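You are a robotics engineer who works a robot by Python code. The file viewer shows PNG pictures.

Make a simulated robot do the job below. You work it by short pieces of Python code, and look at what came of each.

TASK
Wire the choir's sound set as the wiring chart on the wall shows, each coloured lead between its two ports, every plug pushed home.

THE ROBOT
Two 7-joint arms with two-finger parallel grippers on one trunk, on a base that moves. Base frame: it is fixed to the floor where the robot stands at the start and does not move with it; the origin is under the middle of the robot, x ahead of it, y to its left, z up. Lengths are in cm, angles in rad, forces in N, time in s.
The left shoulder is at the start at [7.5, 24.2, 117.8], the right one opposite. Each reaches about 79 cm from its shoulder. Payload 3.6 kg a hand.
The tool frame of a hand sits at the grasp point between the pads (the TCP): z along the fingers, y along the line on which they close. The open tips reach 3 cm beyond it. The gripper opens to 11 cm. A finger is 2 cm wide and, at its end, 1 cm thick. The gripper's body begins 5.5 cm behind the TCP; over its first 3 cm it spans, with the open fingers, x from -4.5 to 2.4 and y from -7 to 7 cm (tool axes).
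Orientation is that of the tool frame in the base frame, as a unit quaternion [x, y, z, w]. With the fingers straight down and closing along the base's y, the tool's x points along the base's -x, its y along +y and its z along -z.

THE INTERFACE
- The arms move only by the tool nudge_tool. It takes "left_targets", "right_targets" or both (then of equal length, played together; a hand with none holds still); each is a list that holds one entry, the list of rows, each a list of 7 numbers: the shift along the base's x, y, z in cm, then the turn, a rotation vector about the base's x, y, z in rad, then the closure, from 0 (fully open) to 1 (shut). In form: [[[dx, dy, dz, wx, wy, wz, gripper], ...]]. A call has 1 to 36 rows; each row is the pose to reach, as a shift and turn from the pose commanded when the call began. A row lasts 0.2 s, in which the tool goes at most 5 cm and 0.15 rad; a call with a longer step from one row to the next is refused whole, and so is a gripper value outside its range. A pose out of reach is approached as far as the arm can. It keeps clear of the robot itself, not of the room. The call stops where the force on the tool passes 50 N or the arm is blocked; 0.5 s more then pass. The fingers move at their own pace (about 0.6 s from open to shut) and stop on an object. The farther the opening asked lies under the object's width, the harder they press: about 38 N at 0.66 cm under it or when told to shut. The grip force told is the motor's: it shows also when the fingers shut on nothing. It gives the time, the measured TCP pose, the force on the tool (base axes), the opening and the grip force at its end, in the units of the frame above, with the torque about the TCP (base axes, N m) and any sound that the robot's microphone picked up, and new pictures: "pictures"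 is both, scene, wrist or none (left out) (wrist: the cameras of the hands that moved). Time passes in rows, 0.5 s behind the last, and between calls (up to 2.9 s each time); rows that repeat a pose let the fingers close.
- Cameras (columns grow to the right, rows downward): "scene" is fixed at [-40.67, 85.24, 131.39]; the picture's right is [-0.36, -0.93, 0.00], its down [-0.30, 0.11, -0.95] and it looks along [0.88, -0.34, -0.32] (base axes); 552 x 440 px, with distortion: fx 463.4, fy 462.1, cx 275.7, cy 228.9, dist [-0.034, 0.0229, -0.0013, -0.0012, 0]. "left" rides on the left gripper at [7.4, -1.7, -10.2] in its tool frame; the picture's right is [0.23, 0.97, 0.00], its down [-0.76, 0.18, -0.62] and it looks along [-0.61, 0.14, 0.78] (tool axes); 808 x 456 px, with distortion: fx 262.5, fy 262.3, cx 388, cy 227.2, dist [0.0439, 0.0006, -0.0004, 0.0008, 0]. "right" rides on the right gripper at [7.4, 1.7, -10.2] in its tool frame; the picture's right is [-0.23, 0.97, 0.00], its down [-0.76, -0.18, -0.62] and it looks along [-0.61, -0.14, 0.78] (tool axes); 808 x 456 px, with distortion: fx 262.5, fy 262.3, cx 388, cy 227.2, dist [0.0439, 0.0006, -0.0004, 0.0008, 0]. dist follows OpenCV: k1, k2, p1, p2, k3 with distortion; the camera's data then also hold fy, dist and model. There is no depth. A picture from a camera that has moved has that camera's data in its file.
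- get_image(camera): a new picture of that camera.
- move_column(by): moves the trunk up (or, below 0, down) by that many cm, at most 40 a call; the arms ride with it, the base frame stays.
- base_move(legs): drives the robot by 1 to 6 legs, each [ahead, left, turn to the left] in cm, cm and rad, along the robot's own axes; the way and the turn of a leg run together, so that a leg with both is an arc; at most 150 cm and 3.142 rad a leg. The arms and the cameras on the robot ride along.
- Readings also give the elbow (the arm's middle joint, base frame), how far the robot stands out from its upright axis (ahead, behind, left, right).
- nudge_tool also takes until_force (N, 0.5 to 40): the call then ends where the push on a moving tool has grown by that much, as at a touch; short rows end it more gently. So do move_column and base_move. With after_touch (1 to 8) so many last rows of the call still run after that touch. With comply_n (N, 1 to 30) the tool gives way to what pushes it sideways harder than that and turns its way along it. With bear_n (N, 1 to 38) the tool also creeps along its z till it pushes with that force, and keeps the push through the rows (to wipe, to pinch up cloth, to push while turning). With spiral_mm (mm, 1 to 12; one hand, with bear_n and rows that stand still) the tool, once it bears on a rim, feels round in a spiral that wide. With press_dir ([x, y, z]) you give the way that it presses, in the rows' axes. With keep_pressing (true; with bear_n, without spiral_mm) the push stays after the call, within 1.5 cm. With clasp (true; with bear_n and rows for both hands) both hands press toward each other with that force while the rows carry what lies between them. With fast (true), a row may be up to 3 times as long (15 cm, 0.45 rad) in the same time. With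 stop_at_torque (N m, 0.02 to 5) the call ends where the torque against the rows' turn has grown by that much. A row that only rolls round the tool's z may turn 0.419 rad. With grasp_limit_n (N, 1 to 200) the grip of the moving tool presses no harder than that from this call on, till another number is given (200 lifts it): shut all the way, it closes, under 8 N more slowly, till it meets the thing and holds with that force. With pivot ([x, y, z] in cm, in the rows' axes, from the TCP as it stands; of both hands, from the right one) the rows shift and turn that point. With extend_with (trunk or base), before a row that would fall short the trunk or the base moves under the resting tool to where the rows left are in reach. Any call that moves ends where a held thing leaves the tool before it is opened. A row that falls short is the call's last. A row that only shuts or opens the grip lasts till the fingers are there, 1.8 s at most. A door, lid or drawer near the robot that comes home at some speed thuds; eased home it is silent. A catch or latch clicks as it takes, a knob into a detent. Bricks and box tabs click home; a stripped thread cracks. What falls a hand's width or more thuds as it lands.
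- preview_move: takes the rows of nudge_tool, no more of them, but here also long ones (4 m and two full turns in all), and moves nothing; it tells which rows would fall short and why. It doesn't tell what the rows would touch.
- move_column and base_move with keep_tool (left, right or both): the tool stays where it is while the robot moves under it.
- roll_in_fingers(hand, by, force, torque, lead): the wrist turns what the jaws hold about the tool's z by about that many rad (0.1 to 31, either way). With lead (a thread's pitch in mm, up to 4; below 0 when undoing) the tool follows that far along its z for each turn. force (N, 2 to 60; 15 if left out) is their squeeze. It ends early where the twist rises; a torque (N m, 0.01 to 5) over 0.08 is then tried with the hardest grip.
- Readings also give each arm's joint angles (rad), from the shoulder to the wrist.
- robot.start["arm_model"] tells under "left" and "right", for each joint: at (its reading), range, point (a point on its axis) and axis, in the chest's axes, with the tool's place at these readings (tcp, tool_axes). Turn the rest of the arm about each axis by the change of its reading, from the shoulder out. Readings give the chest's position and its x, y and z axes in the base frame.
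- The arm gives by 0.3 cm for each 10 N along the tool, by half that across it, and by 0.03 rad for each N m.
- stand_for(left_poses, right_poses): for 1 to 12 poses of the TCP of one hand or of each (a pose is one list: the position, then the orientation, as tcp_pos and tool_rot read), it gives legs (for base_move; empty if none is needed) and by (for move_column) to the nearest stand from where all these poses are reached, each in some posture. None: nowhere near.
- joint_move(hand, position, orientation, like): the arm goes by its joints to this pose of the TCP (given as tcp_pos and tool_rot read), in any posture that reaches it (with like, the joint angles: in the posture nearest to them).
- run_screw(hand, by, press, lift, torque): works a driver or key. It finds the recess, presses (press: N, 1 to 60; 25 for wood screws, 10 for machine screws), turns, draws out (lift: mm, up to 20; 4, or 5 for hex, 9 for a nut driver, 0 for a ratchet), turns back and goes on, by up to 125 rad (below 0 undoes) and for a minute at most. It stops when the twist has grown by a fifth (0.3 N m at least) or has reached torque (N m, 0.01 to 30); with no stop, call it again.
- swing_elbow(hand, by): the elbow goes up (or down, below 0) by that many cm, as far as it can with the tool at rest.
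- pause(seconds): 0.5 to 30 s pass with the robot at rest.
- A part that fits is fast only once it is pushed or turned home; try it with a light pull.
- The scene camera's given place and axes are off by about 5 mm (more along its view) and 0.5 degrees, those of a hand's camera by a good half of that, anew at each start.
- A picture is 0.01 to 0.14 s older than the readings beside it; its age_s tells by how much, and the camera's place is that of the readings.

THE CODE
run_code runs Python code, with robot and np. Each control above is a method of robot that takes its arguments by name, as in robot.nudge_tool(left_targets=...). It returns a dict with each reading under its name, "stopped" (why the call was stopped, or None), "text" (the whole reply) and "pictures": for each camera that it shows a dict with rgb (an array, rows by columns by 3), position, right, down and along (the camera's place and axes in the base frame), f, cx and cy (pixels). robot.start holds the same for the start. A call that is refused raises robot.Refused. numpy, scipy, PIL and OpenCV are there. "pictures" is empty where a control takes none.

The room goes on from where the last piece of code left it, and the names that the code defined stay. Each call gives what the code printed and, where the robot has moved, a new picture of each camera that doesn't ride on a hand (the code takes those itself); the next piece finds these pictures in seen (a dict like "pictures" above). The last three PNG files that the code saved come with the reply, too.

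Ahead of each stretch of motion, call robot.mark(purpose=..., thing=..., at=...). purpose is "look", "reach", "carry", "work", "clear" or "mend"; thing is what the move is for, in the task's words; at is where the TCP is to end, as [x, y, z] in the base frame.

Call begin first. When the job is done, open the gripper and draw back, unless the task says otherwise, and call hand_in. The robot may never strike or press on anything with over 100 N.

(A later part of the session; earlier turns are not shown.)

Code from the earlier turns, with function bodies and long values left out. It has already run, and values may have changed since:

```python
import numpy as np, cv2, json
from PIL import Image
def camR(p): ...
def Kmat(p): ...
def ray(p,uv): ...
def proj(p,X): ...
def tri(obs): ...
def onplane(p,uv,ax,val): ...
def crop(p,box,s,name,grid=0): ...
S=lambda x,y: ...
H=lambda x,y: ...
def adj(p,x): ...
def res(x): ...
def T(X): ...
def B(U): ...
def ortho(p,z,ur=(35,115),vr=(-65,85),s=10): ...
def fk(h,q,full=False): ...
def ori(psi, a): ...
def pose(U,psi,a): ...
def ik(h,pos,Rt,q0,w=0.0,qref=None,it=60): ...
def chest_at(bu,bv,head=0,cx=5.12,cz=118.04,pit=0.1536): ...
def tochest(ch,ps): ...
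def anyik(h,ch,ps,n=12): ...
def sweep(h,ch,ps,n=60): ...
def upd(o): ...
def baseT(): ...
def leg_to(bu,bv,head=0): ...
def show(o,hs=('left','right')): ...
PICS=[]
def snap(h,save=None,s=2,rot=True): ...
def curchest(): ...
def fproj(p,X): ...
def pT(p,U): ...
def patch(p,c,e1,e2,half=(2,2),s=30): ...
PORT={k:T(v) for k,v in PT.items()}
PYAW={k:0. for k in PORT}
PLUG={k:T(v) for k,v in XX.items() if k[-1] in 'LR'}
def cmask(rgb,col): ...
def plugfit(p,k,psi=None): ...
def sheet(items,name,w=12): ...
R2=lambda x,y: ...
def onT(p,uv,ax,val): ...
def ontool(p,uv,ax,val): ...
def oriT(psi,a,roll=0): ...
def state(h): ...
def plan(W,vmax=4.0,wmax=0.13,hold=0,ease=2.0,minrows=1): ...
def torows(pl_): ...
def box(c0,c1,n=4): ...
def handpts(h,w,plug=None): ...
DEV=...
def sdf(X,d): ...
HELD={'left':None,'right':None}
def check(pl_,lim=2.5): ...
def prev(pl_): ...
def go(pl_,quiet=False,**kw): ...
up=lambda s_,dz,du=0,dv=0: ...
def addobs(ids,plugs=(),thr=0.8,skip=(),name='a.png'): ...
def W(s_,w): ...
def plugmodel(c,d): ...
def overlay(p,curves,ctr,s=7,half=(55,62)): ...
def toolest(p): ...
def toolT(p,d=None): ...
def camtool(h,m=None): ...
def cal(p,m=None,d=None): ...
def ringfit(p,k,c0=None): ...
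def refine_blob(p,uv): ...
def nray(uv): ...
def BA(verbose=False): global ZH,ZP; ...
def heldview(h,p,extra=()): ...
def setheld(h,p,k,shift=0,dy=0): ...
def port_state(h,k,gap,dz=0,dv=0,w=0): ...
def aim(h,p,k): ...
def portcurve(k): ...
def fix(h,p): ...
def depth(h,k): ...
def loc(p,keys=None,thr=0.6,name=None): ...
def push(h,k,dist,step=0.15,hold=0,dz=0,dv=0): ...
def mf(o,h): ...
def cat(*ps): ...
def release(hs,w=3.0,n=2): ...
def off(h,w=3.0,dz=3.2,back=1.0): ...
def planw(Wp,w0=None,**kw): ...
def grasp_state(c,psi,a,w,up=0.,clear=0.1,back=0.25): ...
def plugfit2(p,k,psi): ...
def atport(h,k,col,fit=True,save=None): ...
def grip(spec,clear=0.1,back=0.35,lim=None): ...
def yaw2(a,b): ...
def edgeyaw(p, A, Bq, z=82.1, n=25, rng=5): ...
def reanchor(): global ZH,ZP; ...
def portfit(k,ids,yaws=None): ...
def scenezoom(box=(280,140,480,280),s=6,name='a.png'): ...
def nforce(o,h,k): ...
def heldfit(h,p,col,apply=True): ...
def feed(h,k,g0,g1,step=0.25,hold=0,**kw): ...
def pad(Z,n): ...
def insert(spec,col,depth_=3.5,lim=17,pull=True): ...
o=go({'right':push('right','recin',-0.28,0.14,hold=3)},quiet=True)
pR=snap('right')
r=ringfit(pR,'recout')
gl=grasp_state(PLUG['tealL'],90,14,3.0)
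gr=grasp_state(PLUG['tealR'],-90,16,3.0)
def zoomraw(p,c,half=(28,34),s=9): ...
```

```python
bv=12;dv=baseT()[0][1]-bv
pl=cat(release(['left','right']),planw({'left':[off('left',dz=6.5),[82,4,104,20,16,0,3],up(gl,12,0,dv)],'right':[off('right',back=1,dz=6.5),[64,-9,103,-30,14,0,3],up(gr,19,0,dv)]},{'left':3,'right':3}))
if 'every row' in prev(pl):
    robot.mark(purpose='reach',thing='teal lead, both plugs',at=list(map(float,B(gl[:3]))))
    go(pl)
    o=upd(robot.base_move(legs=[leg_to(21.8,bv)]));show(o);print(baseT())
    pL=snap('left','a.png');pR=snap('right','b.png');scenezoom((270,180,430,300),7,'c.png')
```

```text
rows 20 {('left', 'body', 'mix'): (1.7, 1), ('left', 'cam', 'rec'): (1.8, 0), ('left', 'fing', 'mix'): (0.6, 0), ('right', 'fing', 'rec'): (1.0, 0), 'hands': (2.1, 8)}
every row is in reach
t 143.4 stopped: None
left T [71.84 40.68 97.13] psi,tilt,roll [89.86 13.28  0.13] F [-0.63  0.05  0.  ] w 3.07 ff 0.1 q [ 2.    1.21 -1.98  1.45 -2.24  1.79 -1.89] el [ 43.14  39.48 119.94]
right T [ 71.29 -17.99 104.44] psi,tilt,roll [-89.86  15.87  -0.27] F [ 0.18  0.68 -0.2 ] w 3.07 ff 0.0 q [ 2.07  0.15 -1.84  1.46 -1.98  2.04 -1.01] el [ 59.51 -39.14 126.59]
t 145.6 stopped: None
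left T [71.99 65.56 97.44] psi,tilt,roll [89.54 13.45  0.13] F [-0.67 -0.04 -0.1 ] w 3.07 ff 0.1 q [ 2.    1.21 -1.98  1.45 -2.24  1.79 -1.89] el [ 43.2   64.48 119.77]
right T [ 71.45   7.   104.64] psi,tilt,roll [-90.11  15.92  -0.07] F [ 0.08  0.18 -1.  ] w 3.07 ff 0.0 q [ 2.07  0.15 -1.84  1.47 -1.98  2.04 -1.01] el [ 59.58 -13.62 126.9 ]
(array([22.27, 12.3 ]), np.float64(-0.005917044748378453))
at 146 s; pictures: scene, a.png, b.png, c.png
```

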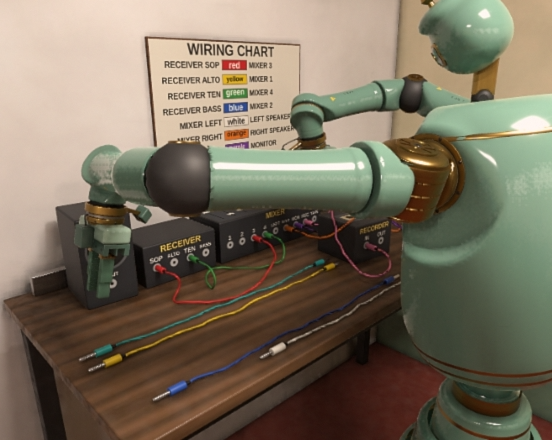

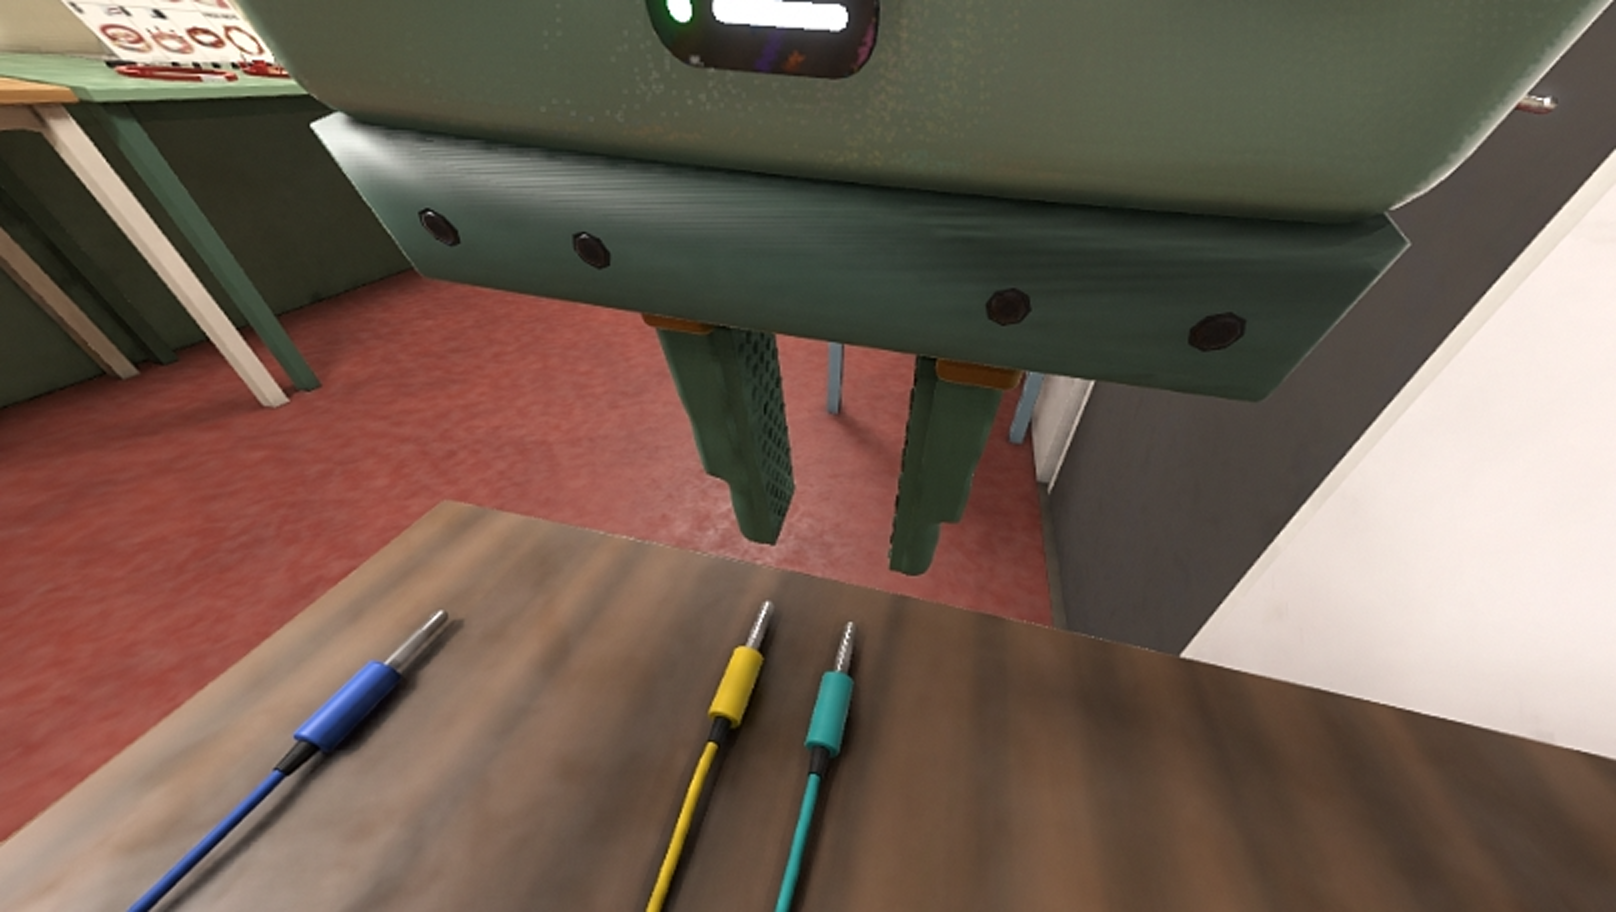

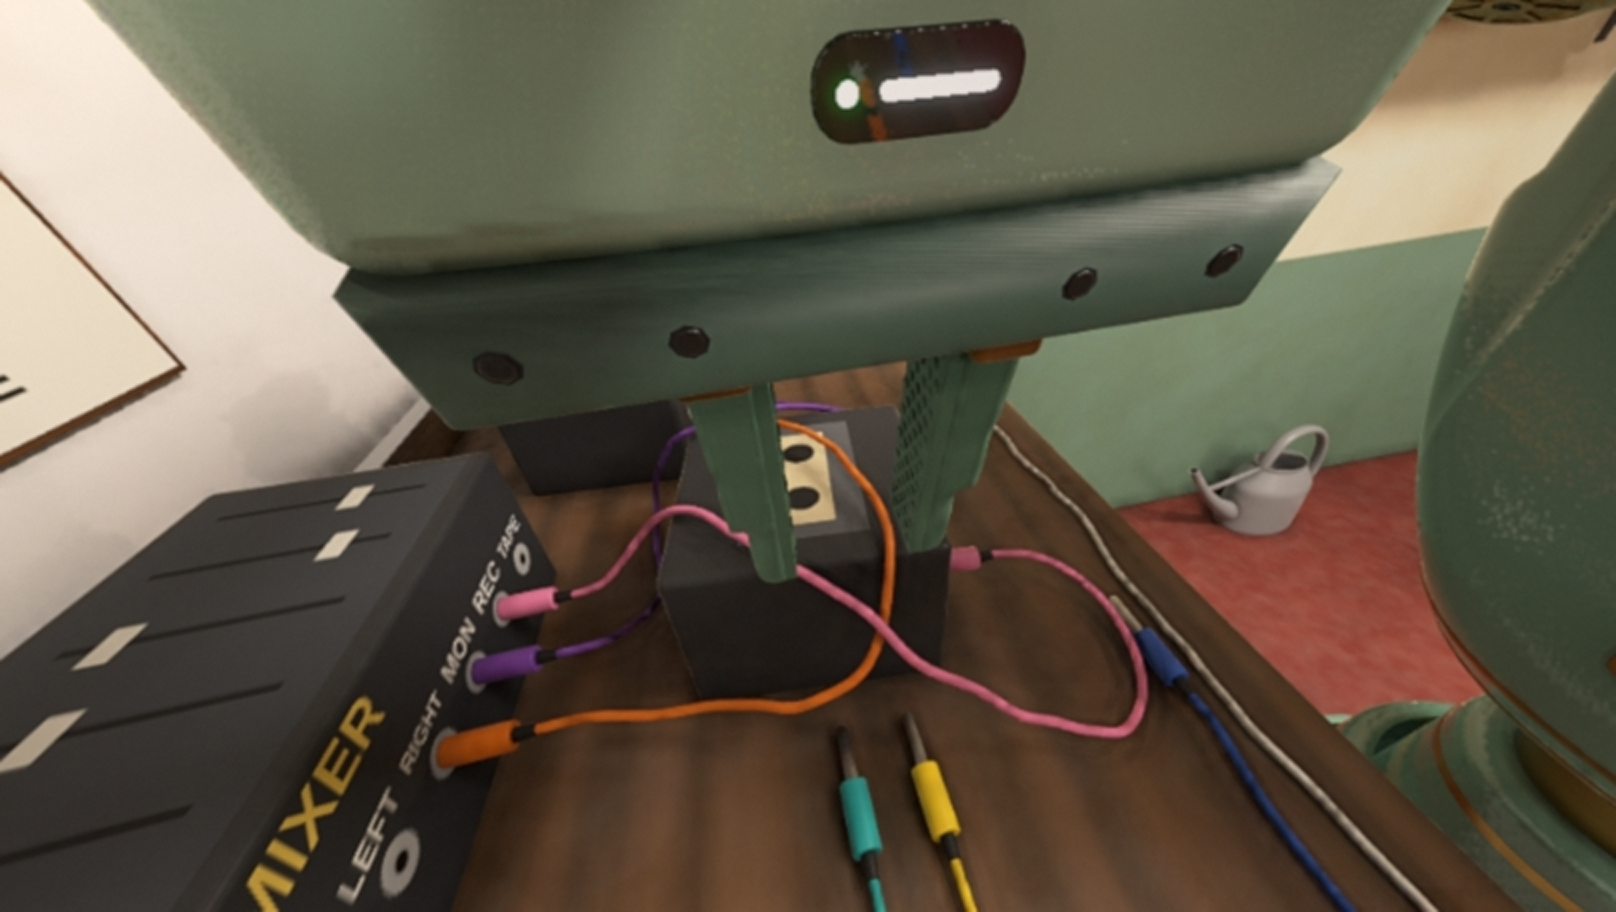

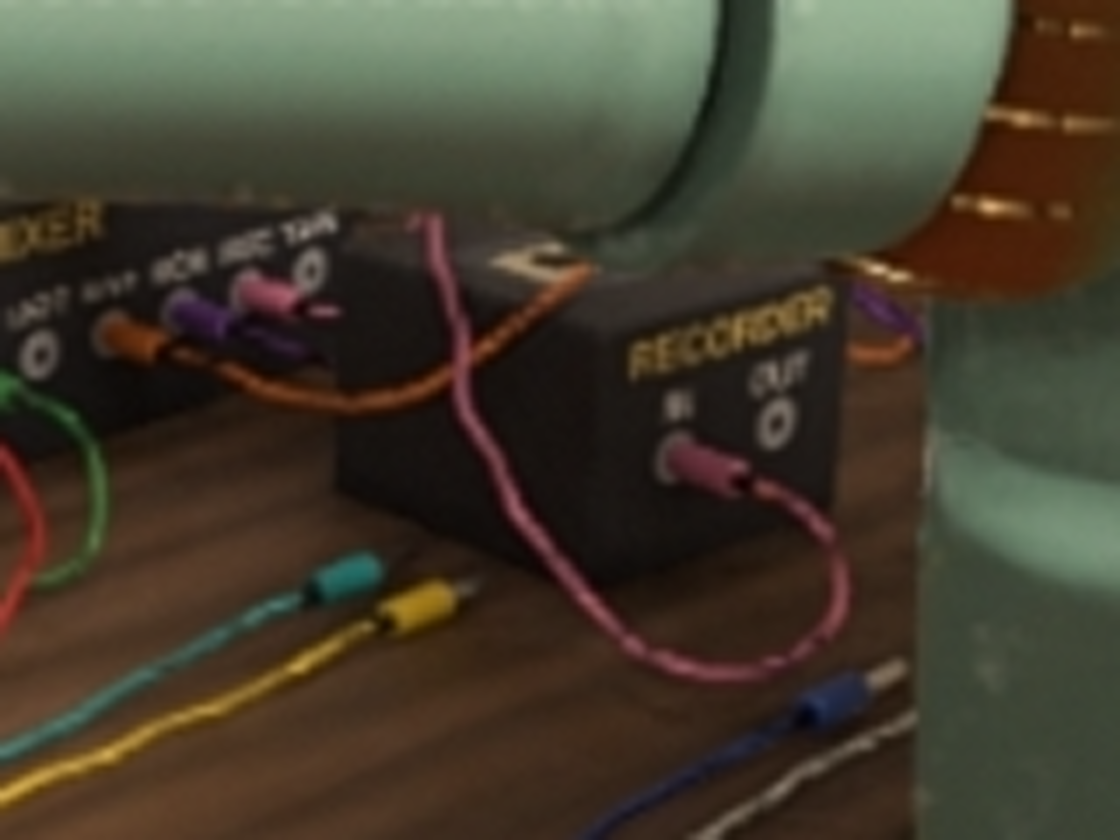

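```python
loc(pR,['mleft','mtape']);sc=cal(PICS[-1])
print('pink cord',T(tri([(cal(pR),R2(885,628)),(sc,(270+460/7,180+375/7))])[0]))
cl,al,i1=plugfit2(pL,'tealL',90);cr,ar,i2=plugfit2(pR,'tealR',-90)
Image.fromarray(np.hstack([i1,i2])).save('c.png')
assert np.linalg.norm((cl-PLUG['tealL'])[:2])<0.4 and np.linalg.norm((cr-PLUG['tealR'])[:2])<0.4
cl=(cl+PLUG['tealL'])/2;cr=(cr+PLUG['tealR'])/2
fix('left',pL);fix('right',pR)
gp=grip({'left':('tealL',cl,90,14,3.0),'right':('tealR',cr,-90,17,3.0)})
```

```text
loc 69 ['mleft', 'mtape'] d [-0.05 -0.02 -0.04] rms px 0.07
pink cord [69.11  2.04 90.9 ]
tealL was [71.92 66.87] now [71.95 66.76] psi 89.9 score 3875
tealR was [71.71  6.12] now [71.7   6.15] psi -89.7 score 3836
rows 18 {('left', 'fing', 'table'): (0.1, 13), ('right', 'fing', 'table'): (0.1, 17), 'hands': (31.6, 9)}
every row is in reach
t 149.6 stopped: None
left T [71.78 65.85 85.08] psi,tilt,roll [90.22 13.7   0.08] F [-0.93  0.61  1.7 ] w 1.23 ff 38.8 q [ 1.68  1.14 -1.94  1.34 -2.15  1.44 -1.69] el [ 45.26  63.65 115.03]
right T [71.8   7.44 85.22] psi,tilt,roll [-90.34  17.01  -0.01] F [-0.29  0.34  1.6 ] w 1.22 ff 38.0 q [ 1.69  0.07 -1.98  1.34 -2.14  1.74 -0.81] el [ 60.85 -11.13 114.4 ]
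no rings
left (array([-0.34, -0.  ,  2.66]), array([-0.97,  0.  ,  0.24]))
left in-hand shift perp -0.02 lat -0.02 score 3662
no rings
right (array([-0.5 , -0.09,  2.79]), array([-0.96,  0.  ,  0.29]))
right in-hand shift perp -0.00 lat 0.00 score 6310
at 150 s; pictures: scene, c.png, a.png
```

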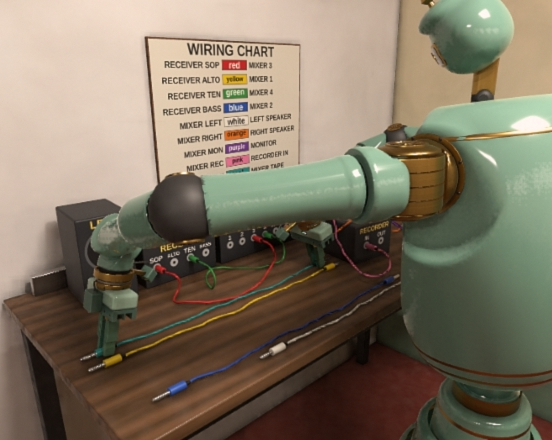

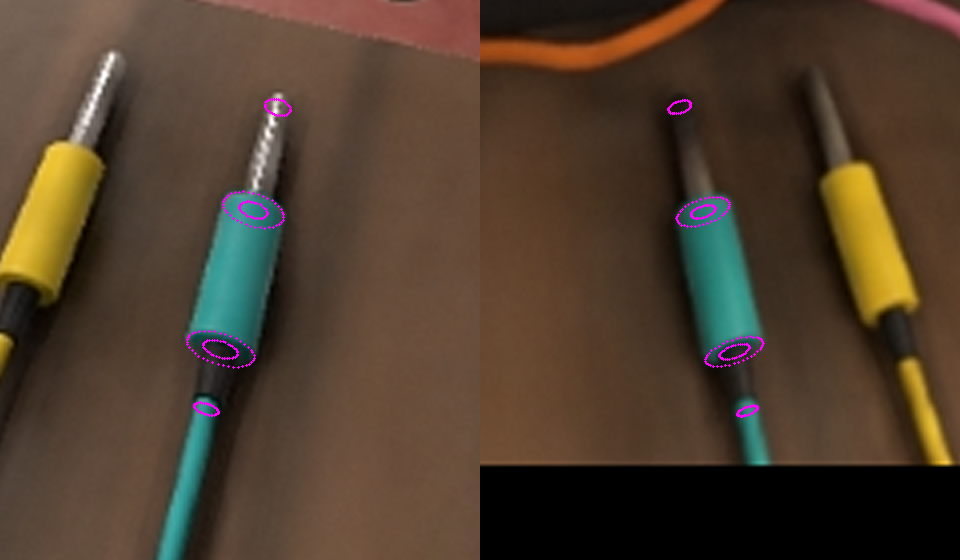

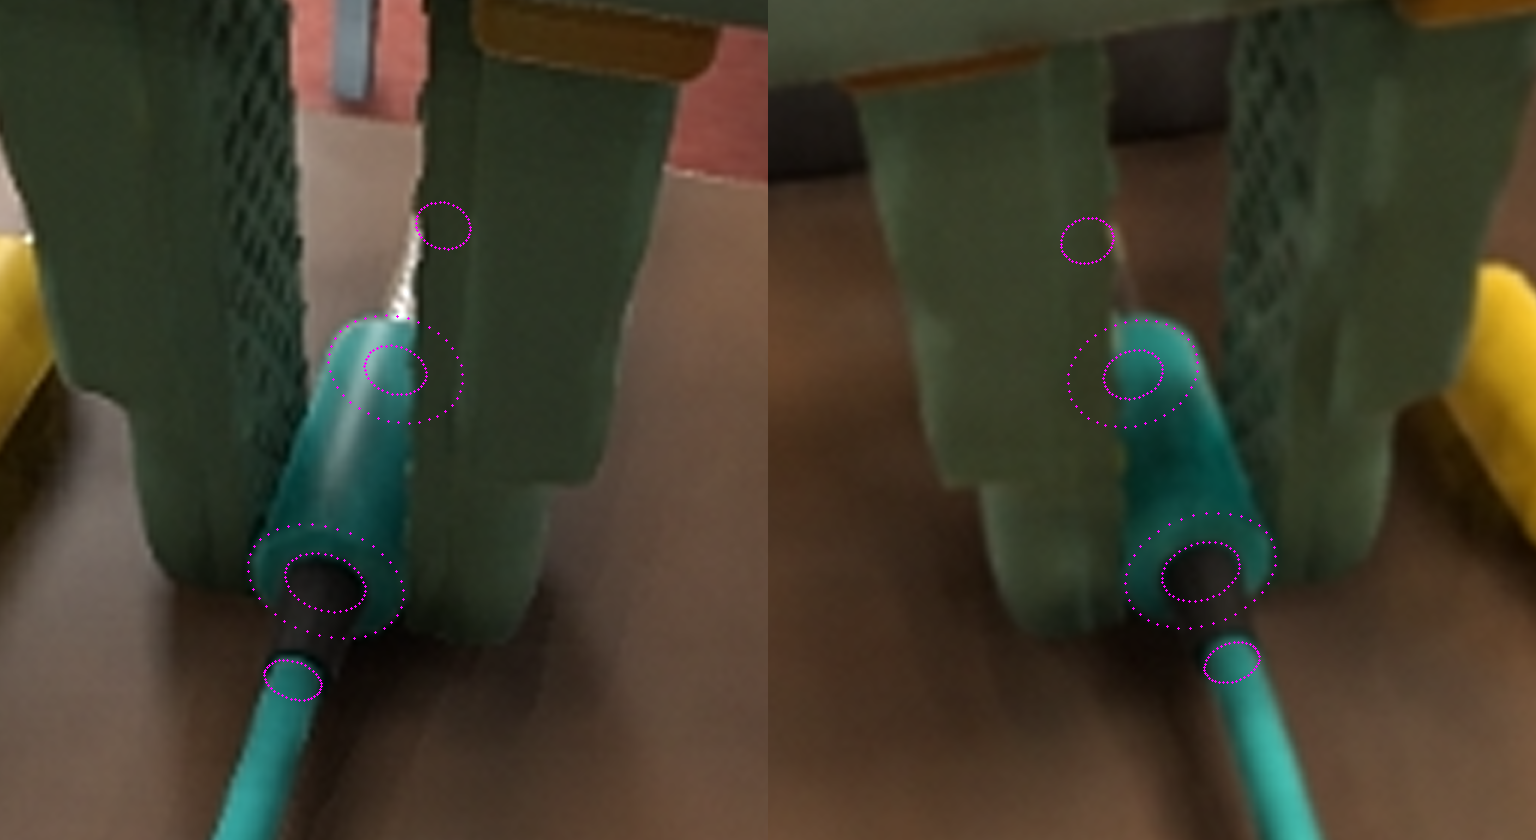

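```python
for i in (64,66,67): loc(PICS[i],['bass','m1'])
portfit('recout',[64,66,67]);print(edgeyaw(PICS[67],(735,596),(1090,524)),edgeyaw(PICS[67],(900,563),(1090,524)))
sl,sr=state('left'),state('right')
pl=plan({'left':[up(sl,3.5,0,0),up(sl,10,0,-1.5),up(sl,20,-1,-8),up(sl,29.5,-2,-22)],'right':[up(sr,3.5,0,3.2),up(sr,10,0,4.5),up(sr,20,-1,0),up(sr,29.5,-2,-14)]},vmax=3.2,ease=2.5)
if 'every row' in prev(pl):
    robot.mark(purpose='carry',thing='teal lead to RECORDER OUT and MIXER TAPE',at=list(map(float,B(port_state('right','mtape',1.0)[:3]))))
    go(pl)
    o=upd(robot.base_move(legs=[leg_to(21.8,-8)]));show(o);print(baseT())
```

```text
loc 64 ['bass', 'm1'] d [ 0.02 -0.04 -0.03] rms px 0.03
loc 66 ['bass', 'm1'] d [ 0.04 -0.02  0.08] rms px 0.06
loc 67 ['bass', 'm1'] d [ 0.03 -0.03  0.03] rms px 0.04
recout -5.4 [ 63.73 -10.77  86.96] cost 0.3 [(64, np.float64(1.061)), (66, np.float64(1.067)), (67, np.float64(1.07))]
(-6.2, array([64.76, -2.26, 82.1 ]), array([ 63.57, -13.44,  82.1 ]), 0.13) (-6.2, array([64.17, -7.93, 82.1 ]), array([ 63.49, -14.13,  82.1 ]), 0.01)
rows 16 {('left', 'fing', 'table'): (0.4, 0), ('left', 'plug', 'table'): (1.1, 0), ('right', 'fing', 'table'): (0.4, 0), ('right', 'plug', 'table'): (1.1, 0), 'hands': (23.3, 11)}
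every row is in reach
t 153.8 stopped: None
left T [ 70.11  43.83 114.59] psi,tilt,roll [89.97 14.01  0.05] F [ 0.81  1.39 -0.6 ] w 1.23 ff 37.4 q [ 2.34  0.87 -1.87  1.74 -2.23  2.37 -1.66] el [ 48.47  58.35 128.56]
right T [ 69.85  -6.6  114.64] psi,tilt,roll [-90.34  17.01  -0.01] F [-0.07  1.12 -0.9 ] w 1.22 ff 37.6 q [ 2.38  0.5  -1.94  1.68 -1.94  2.19 -1.31] el [ 53.18 -24.64 133.7 ]
t 156.1 stopped: None
left T [ 69.35  24.17 114.58] psi,tilt,roll [90.33 14.03  0.01] F [-0.53  0.55  0.  ] w 1.23 ff 38.7 q [ 2.34  0.87 -1.87  1.74 -2.23  2.37 -1.67] el [ 48.3   38.67 128.6 ]
right T [ 69.63 -26.24 114.84] psi,tilt,roll [-89.77  16.94   0.  ] F [ 0.42 -0.29 -0.1 ] w 1.22 ff 37.8 q [ 2.38  0.5  -1.94  1.68 -1.94  2.19 -1.3 ] el [ 52.93 -44.6  133.47]
(array([21.53, -7.72]), np.float64(8.29552516215526e-05))
at 156 s; pictures: scene
```

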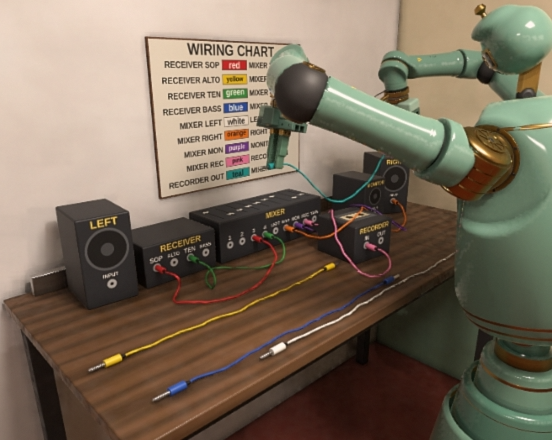

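```python
PYAW['recin']=PYAW['recout']=-6.2
PORT['recin']=PORT['recout']+5.95*np.array([np.sin(np.radians(6.2)),np.cos(np.radians(6.2)),0])
DEV['rec']=(64.85,-0.7,-6.2,14.6,14.6,93)
tl=port_state('left','recout',1.5);tr=port_state('right','mtape',1.0);print(tl,tr)
check({'left':np.array([port_state('left','recout',-2.95)]),'right':np.array([port_state('right','mtape',-2.95)])})
pl=plan({'left':[[64,8,114,78,14,0,0],[58,-8,109,52,14,0,0],[55.3,-12,99,24,14,0,0],up(tl,3.5,-1,-0.5)+[0,0,0,6,0,0,0],tl],
         'right':[[77,-27,114,-75,17,0,0],[83,-20,110,-55,17,0,0],[84.5,-14,100,-32,17,0,0],[84,-13,94,-10,17,0,0],tr]},vmax=3.4)
if 'every row' in prev(pl):
    go(pl)
    pL=snap('left','a.png');loc(pL,['bass','m1','m2','alto']);fix('left',pL);heldfit('left',pL,'teal');aim('left',pL,'recout')
    pR=atport('right','mtape','teal',fit=False,save='b.png')
    Image.fromarray(np.hstack([heldview('left',pL,portcurve('recout')),heldview('right',pR,portcurve('mtape'))])).save('c.png')
```

```text
[ 56.92 -10.03  89.46  -6.2   13.69   0.     0.  ] [ 83.76 -12.78  89.5   -0.26  16.97   0.     0.  ]
rows 1 {('left', 'fing', 'rec'): (0.7, 0), ('left', 'plug', 'rec'): (-3.0, 0), ('right', 'body', 'mix'): (1.7, 0), ('right', 'cam', 'rec'): (1.7, 0), ('right', 'fing', 'mix'): (0.6, 0), ('right', 'plug', 'mix'): (-3.2, 0), 'hands': (10.1, 0)}
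rows 21 {('left', 'plug', 'rec'): (1.4, 20), ('right', 'body', 'rec'): (1.4, 20), ('right', 'cam', 'rec'): (1.7, 20), ('right', 'plug', 'mix'): (0.4, 17), 'hands': (10.0, 9)}
every row is in reach
t 160.7 stopped: None
left T [56.85 -9.99 89.52] psi,tilt,roll [-6.36 13.6   0.1 ] F [-0.62 -0.17 -0.1 ] w 1.23 ff 37.6 q [ 1.75  0.1  -1.89  2.06 -2.43  1.63 -1.7 ] el [ 60.48  16.62 116.77]
right T [ 83.64 -12.82  89.41] psi,tilt,roll [-0.51 16.98 -0.1 ] F [ 0.74 -0.31 -0.7 ] w 1.22 ff 38.1 q [ 1.75  0.15 -1.94  1.18 -2.04  1.29 -2.39] el [ 60.48 -34.17 116.56]
loc 73 ['alto'] d [ 0.02 -0.03 -0.04] rms px 0.06
left in-hand shift perp -0.04 lat -0.02 score 7559
left recout gap 1.53  left 0.04  up -0.03 yaw -0.18 pitch -0.06
loc 74 ['mleft', 'mrec'] d [-0.13  0.02 -0.07] rms px 0.05
right mtape gap 1.20  left 0.05  up 0.15 yaw -0.20 pitch -0.06
at 161 s; pictures: scene, a.png, b.png, c.png
```

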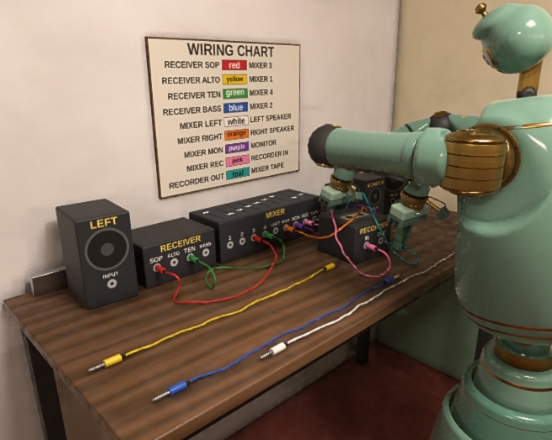

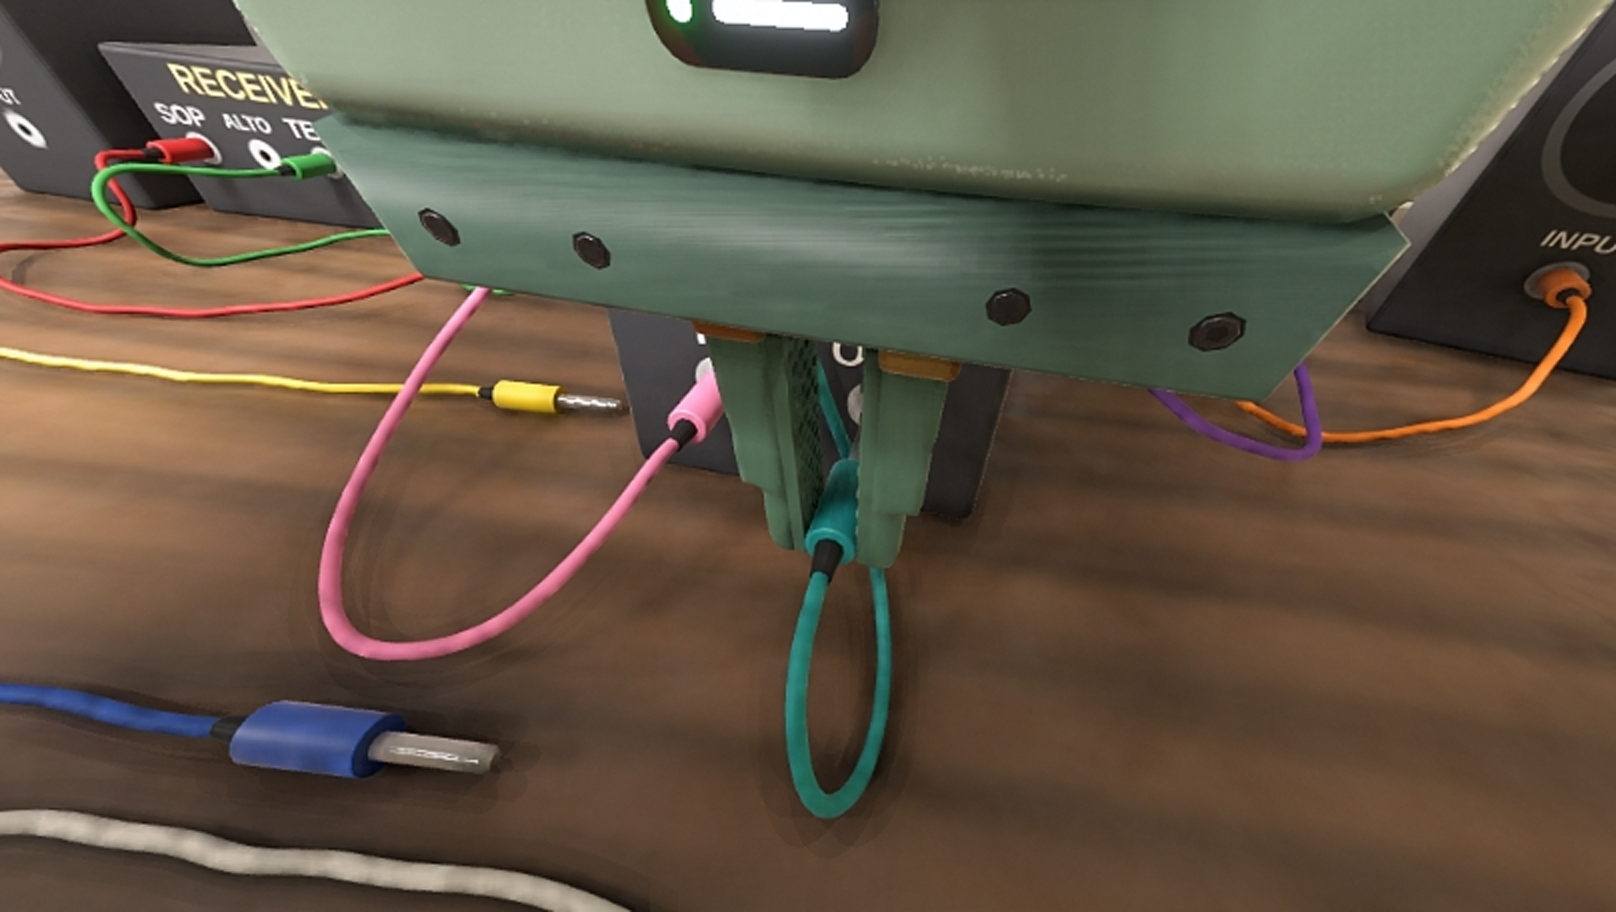

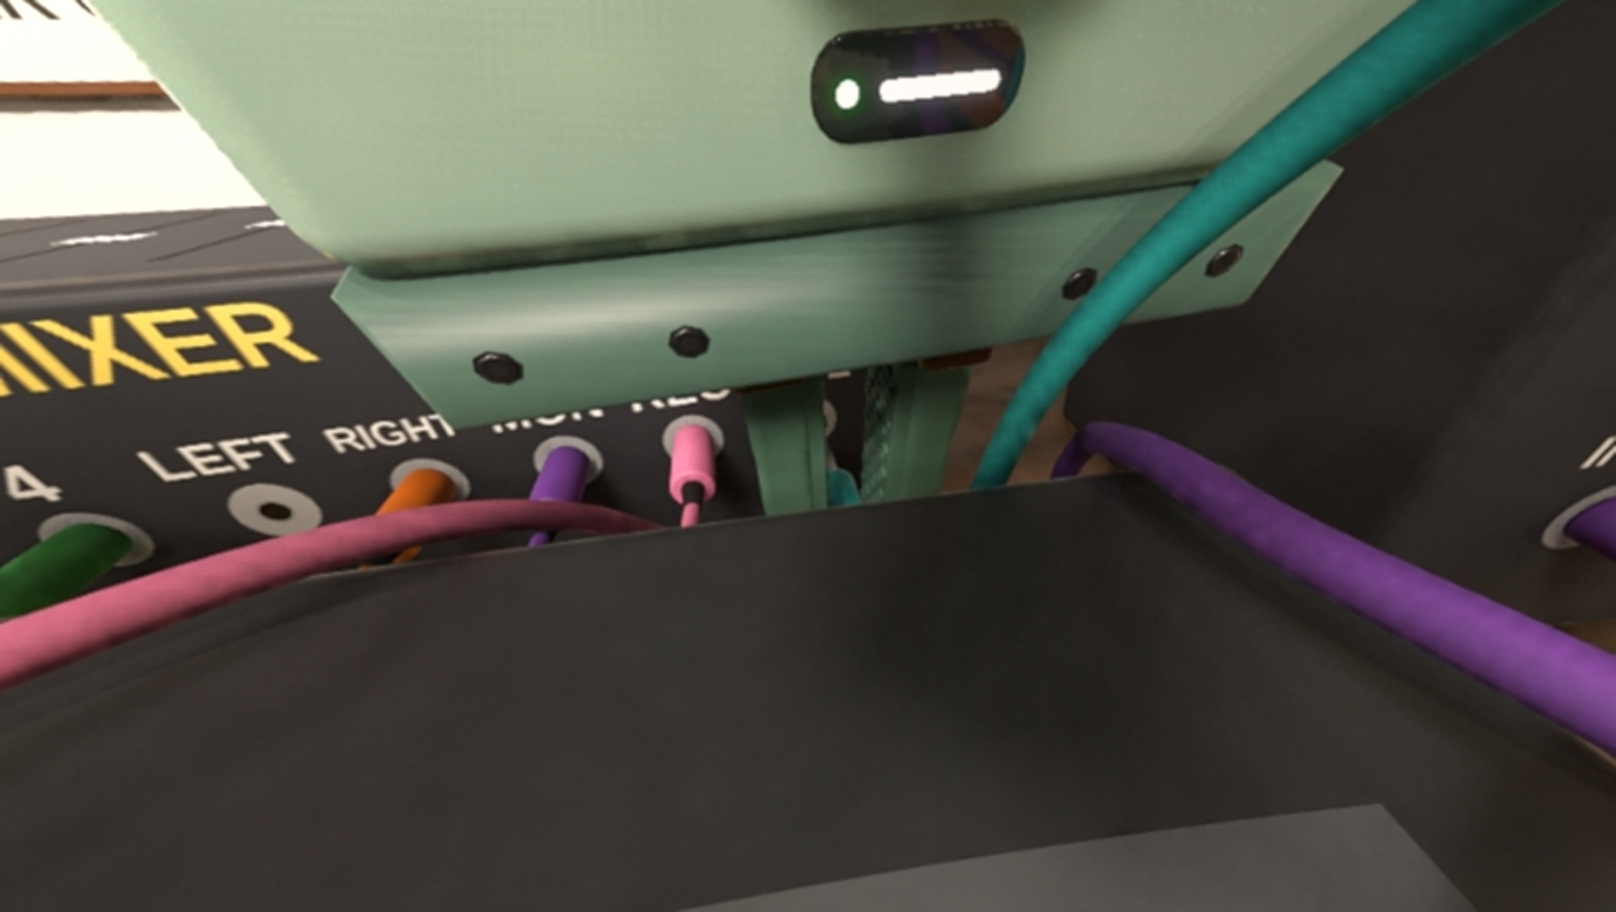

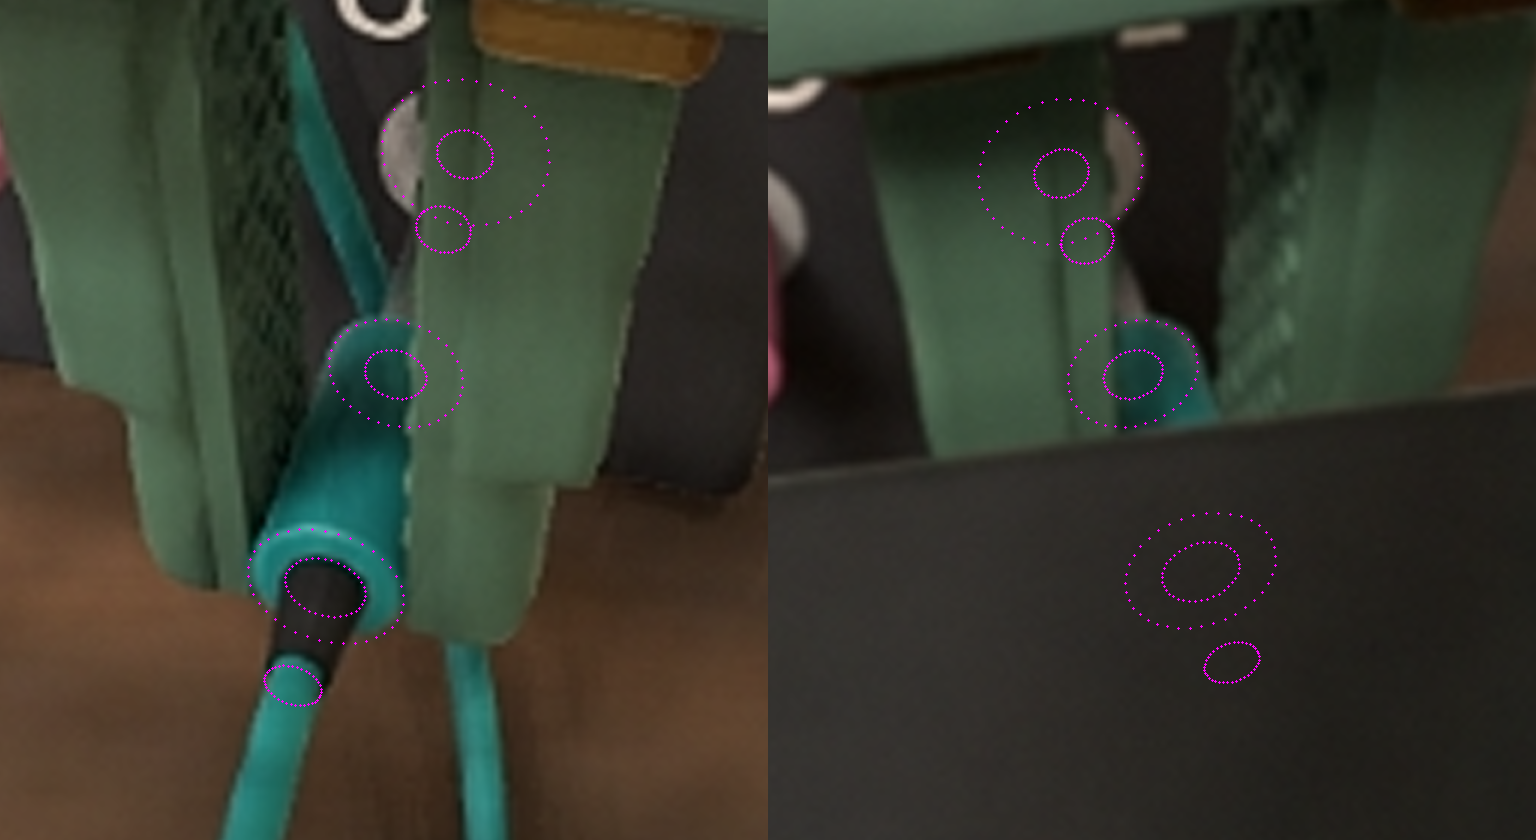

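```python
ims=[snap('scene')['rgb'].astype(float) for _ in range(4)];ps_=PICS[-1];av=np.mean(ims,0)
box_=(310,165,440,275);s=10
a=cv2.resize((255*(av/255)**0.7).astype('u1')[box_[1]:box_[3],box_[0]:box_[2]],None,fx=s,fy=s,interpolation=cv2.INTER_CUBIC)
sc=cal(ps_)
def SP(U): return tuple(int(round(x)) for x in (pT(sc,U)[0]+0.5-box_[:2])*s)
for k in ['recin','recout','mrec','mtape']: cv2.circle(a,SP(PORT[k]),4,(255,0,255),1)
# rays of the left camera through the cord, marked by height
for uv,colr in [((823,372),(255,255,0)),((845,450),(0,255,0))]:
    for z in range(83,93):
        U=onT(pL,R2(*uv),2,z);cv2.circle(a,SP(U),2,colr,-1);print(uv,U,end=' | ')
    print()
Image.fromarray(a).save('a.png')
```

```text
(823, 372) [72.89 -7.62 83.  ] | (823, 372) [71.09 -7.84 84.  ] | (823, 372) [69.29 -8.07 85.  ] | (823, 372) [67.49 -8.29 86.  ] | (823, 372) [65.69 -8.51 87.  ] | (823, 372) [63.9  -8.73 88.  ] | (823, 372) [62.1  -8.96 89.  ] | (823, 372) [60.3  -9.18 90.  ] | (823, 372) [58.5 -9.4 91. ] | (823, 372) [56.7  -9.62 92.  ] | 
(845, 450) [65.93 -9.61 83.  ] | (845, 450) [64.62 -9.69 84.  ] | (845, 450) [63.3  -9.77 85.  ] | (845, 450) [61.99 -9.86 86.  ] | (845, 450) [60.67 -9.94 87.  ] | (845, 450) [ 59.36 -10.03  88.  ] | (845, 450) [ 58.04 -10.11  89.  ] | (845, 450) [ 56.73 -10.2   90.  ] | (845, 450) [ 55.41 -10.28  91.  ] | (845, 450) [ 54.1  -10.37  92.  ] |
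at 161 s; pictures: a.png
```

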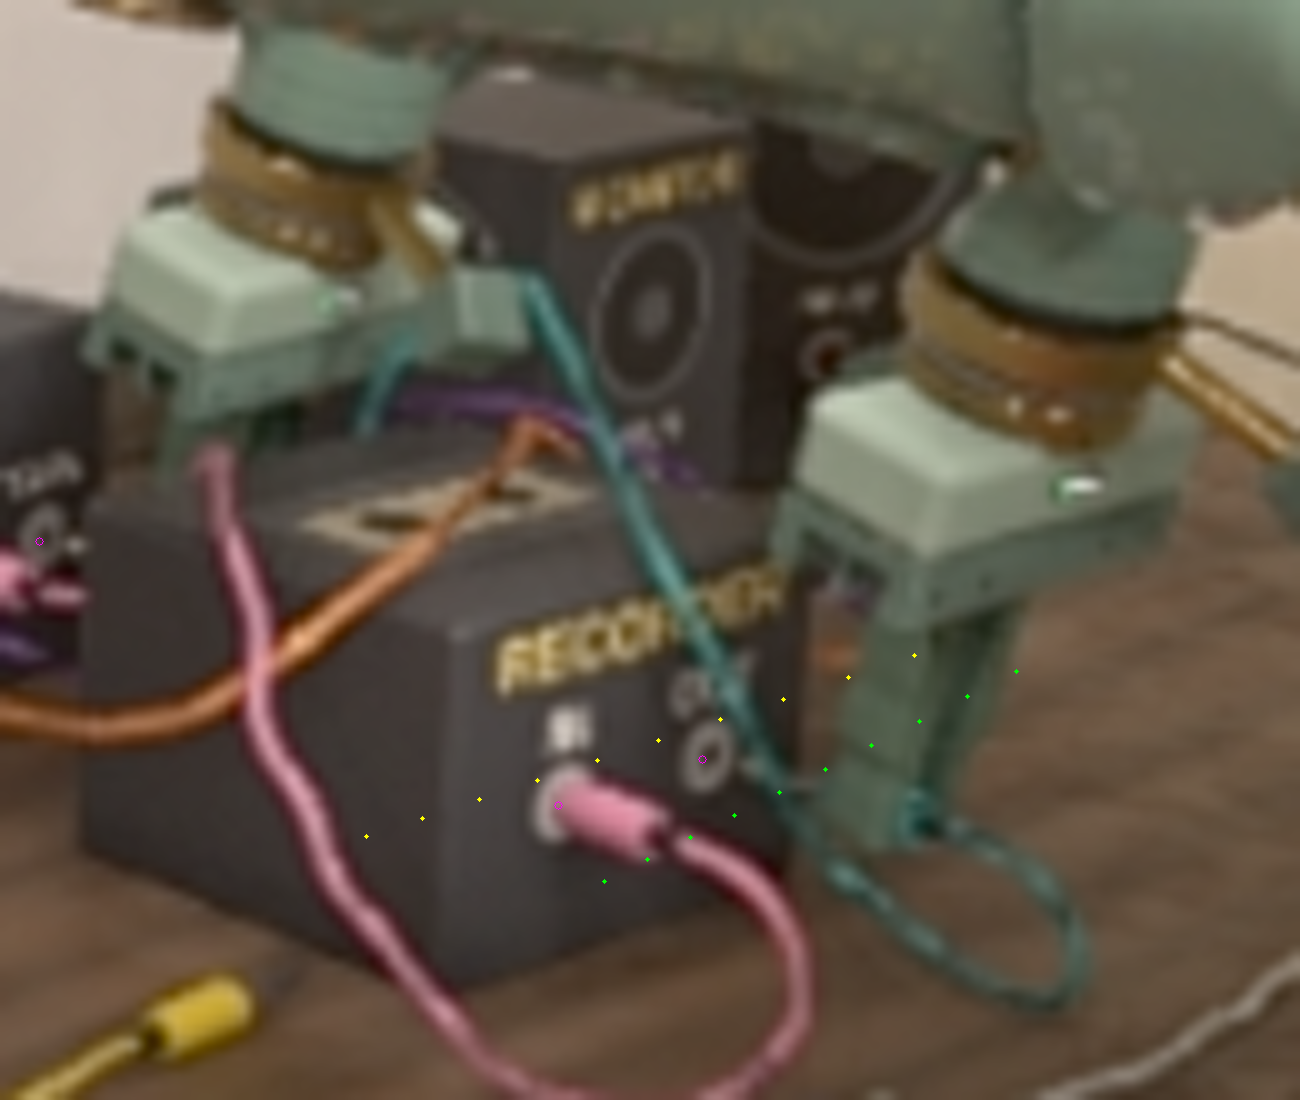

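```python
ok=insert({'right':'mtape'},'teal');print(ok)
def scenez(box_=(310,165,440,275),s=9,name='c.png'):
    av=np.mean([snap('scene')['rgb'].astype(float) for _ in range(3)],0)
    a=cv2.resize((255*(av/255)**0.7).astype('u1')[box_[1]:box_[3],box_[0]:box_[2]],None,fx=s,fy=s,interpolation=cv2.INTER_CUBIC);Image.fromarray(a).save(name)
pL=snap('left','a.png');scenez()
```

```text
t 165.2 stopped: None
right T [ 87.87 -12.87  89.48] psi,tilt,roll [-0.09 16.1   0.14] F [-13.86  -0.41  -1.9 ] w 1.22 ff 37.7 q [ 1.69  0.03 -1.91  0.82 -1.94  1.29 -2.65] el [ 60.59 -30.48 115.  ]
heard snap
loc 79 ['mleft', 'mrec'] d [-0.09  0.01 -0.01] rms px 0.12
right mtape gap -2.99  left -0.00  up 0.13 yaw 0.17 pitch -0.91
push {'right': np.float64(12.932840957549583)} depth {'right': np.float64(2.9869367051731386)}
pull {'right': array([-2.29,  0.31, -4.19])}
loc 80 ['mleft', 'mrec'] d [-0.06 -0.01 -0.07] rms px 0.09
right mtape gap -3.01  left -0.01  up 0.13 yaw 0.38 pitch -0.14
right in-hand shift perp -0.07 lat -0.00 score 6775
True
at 166 s; pictures: scene, b.png, a.png, c.png
```

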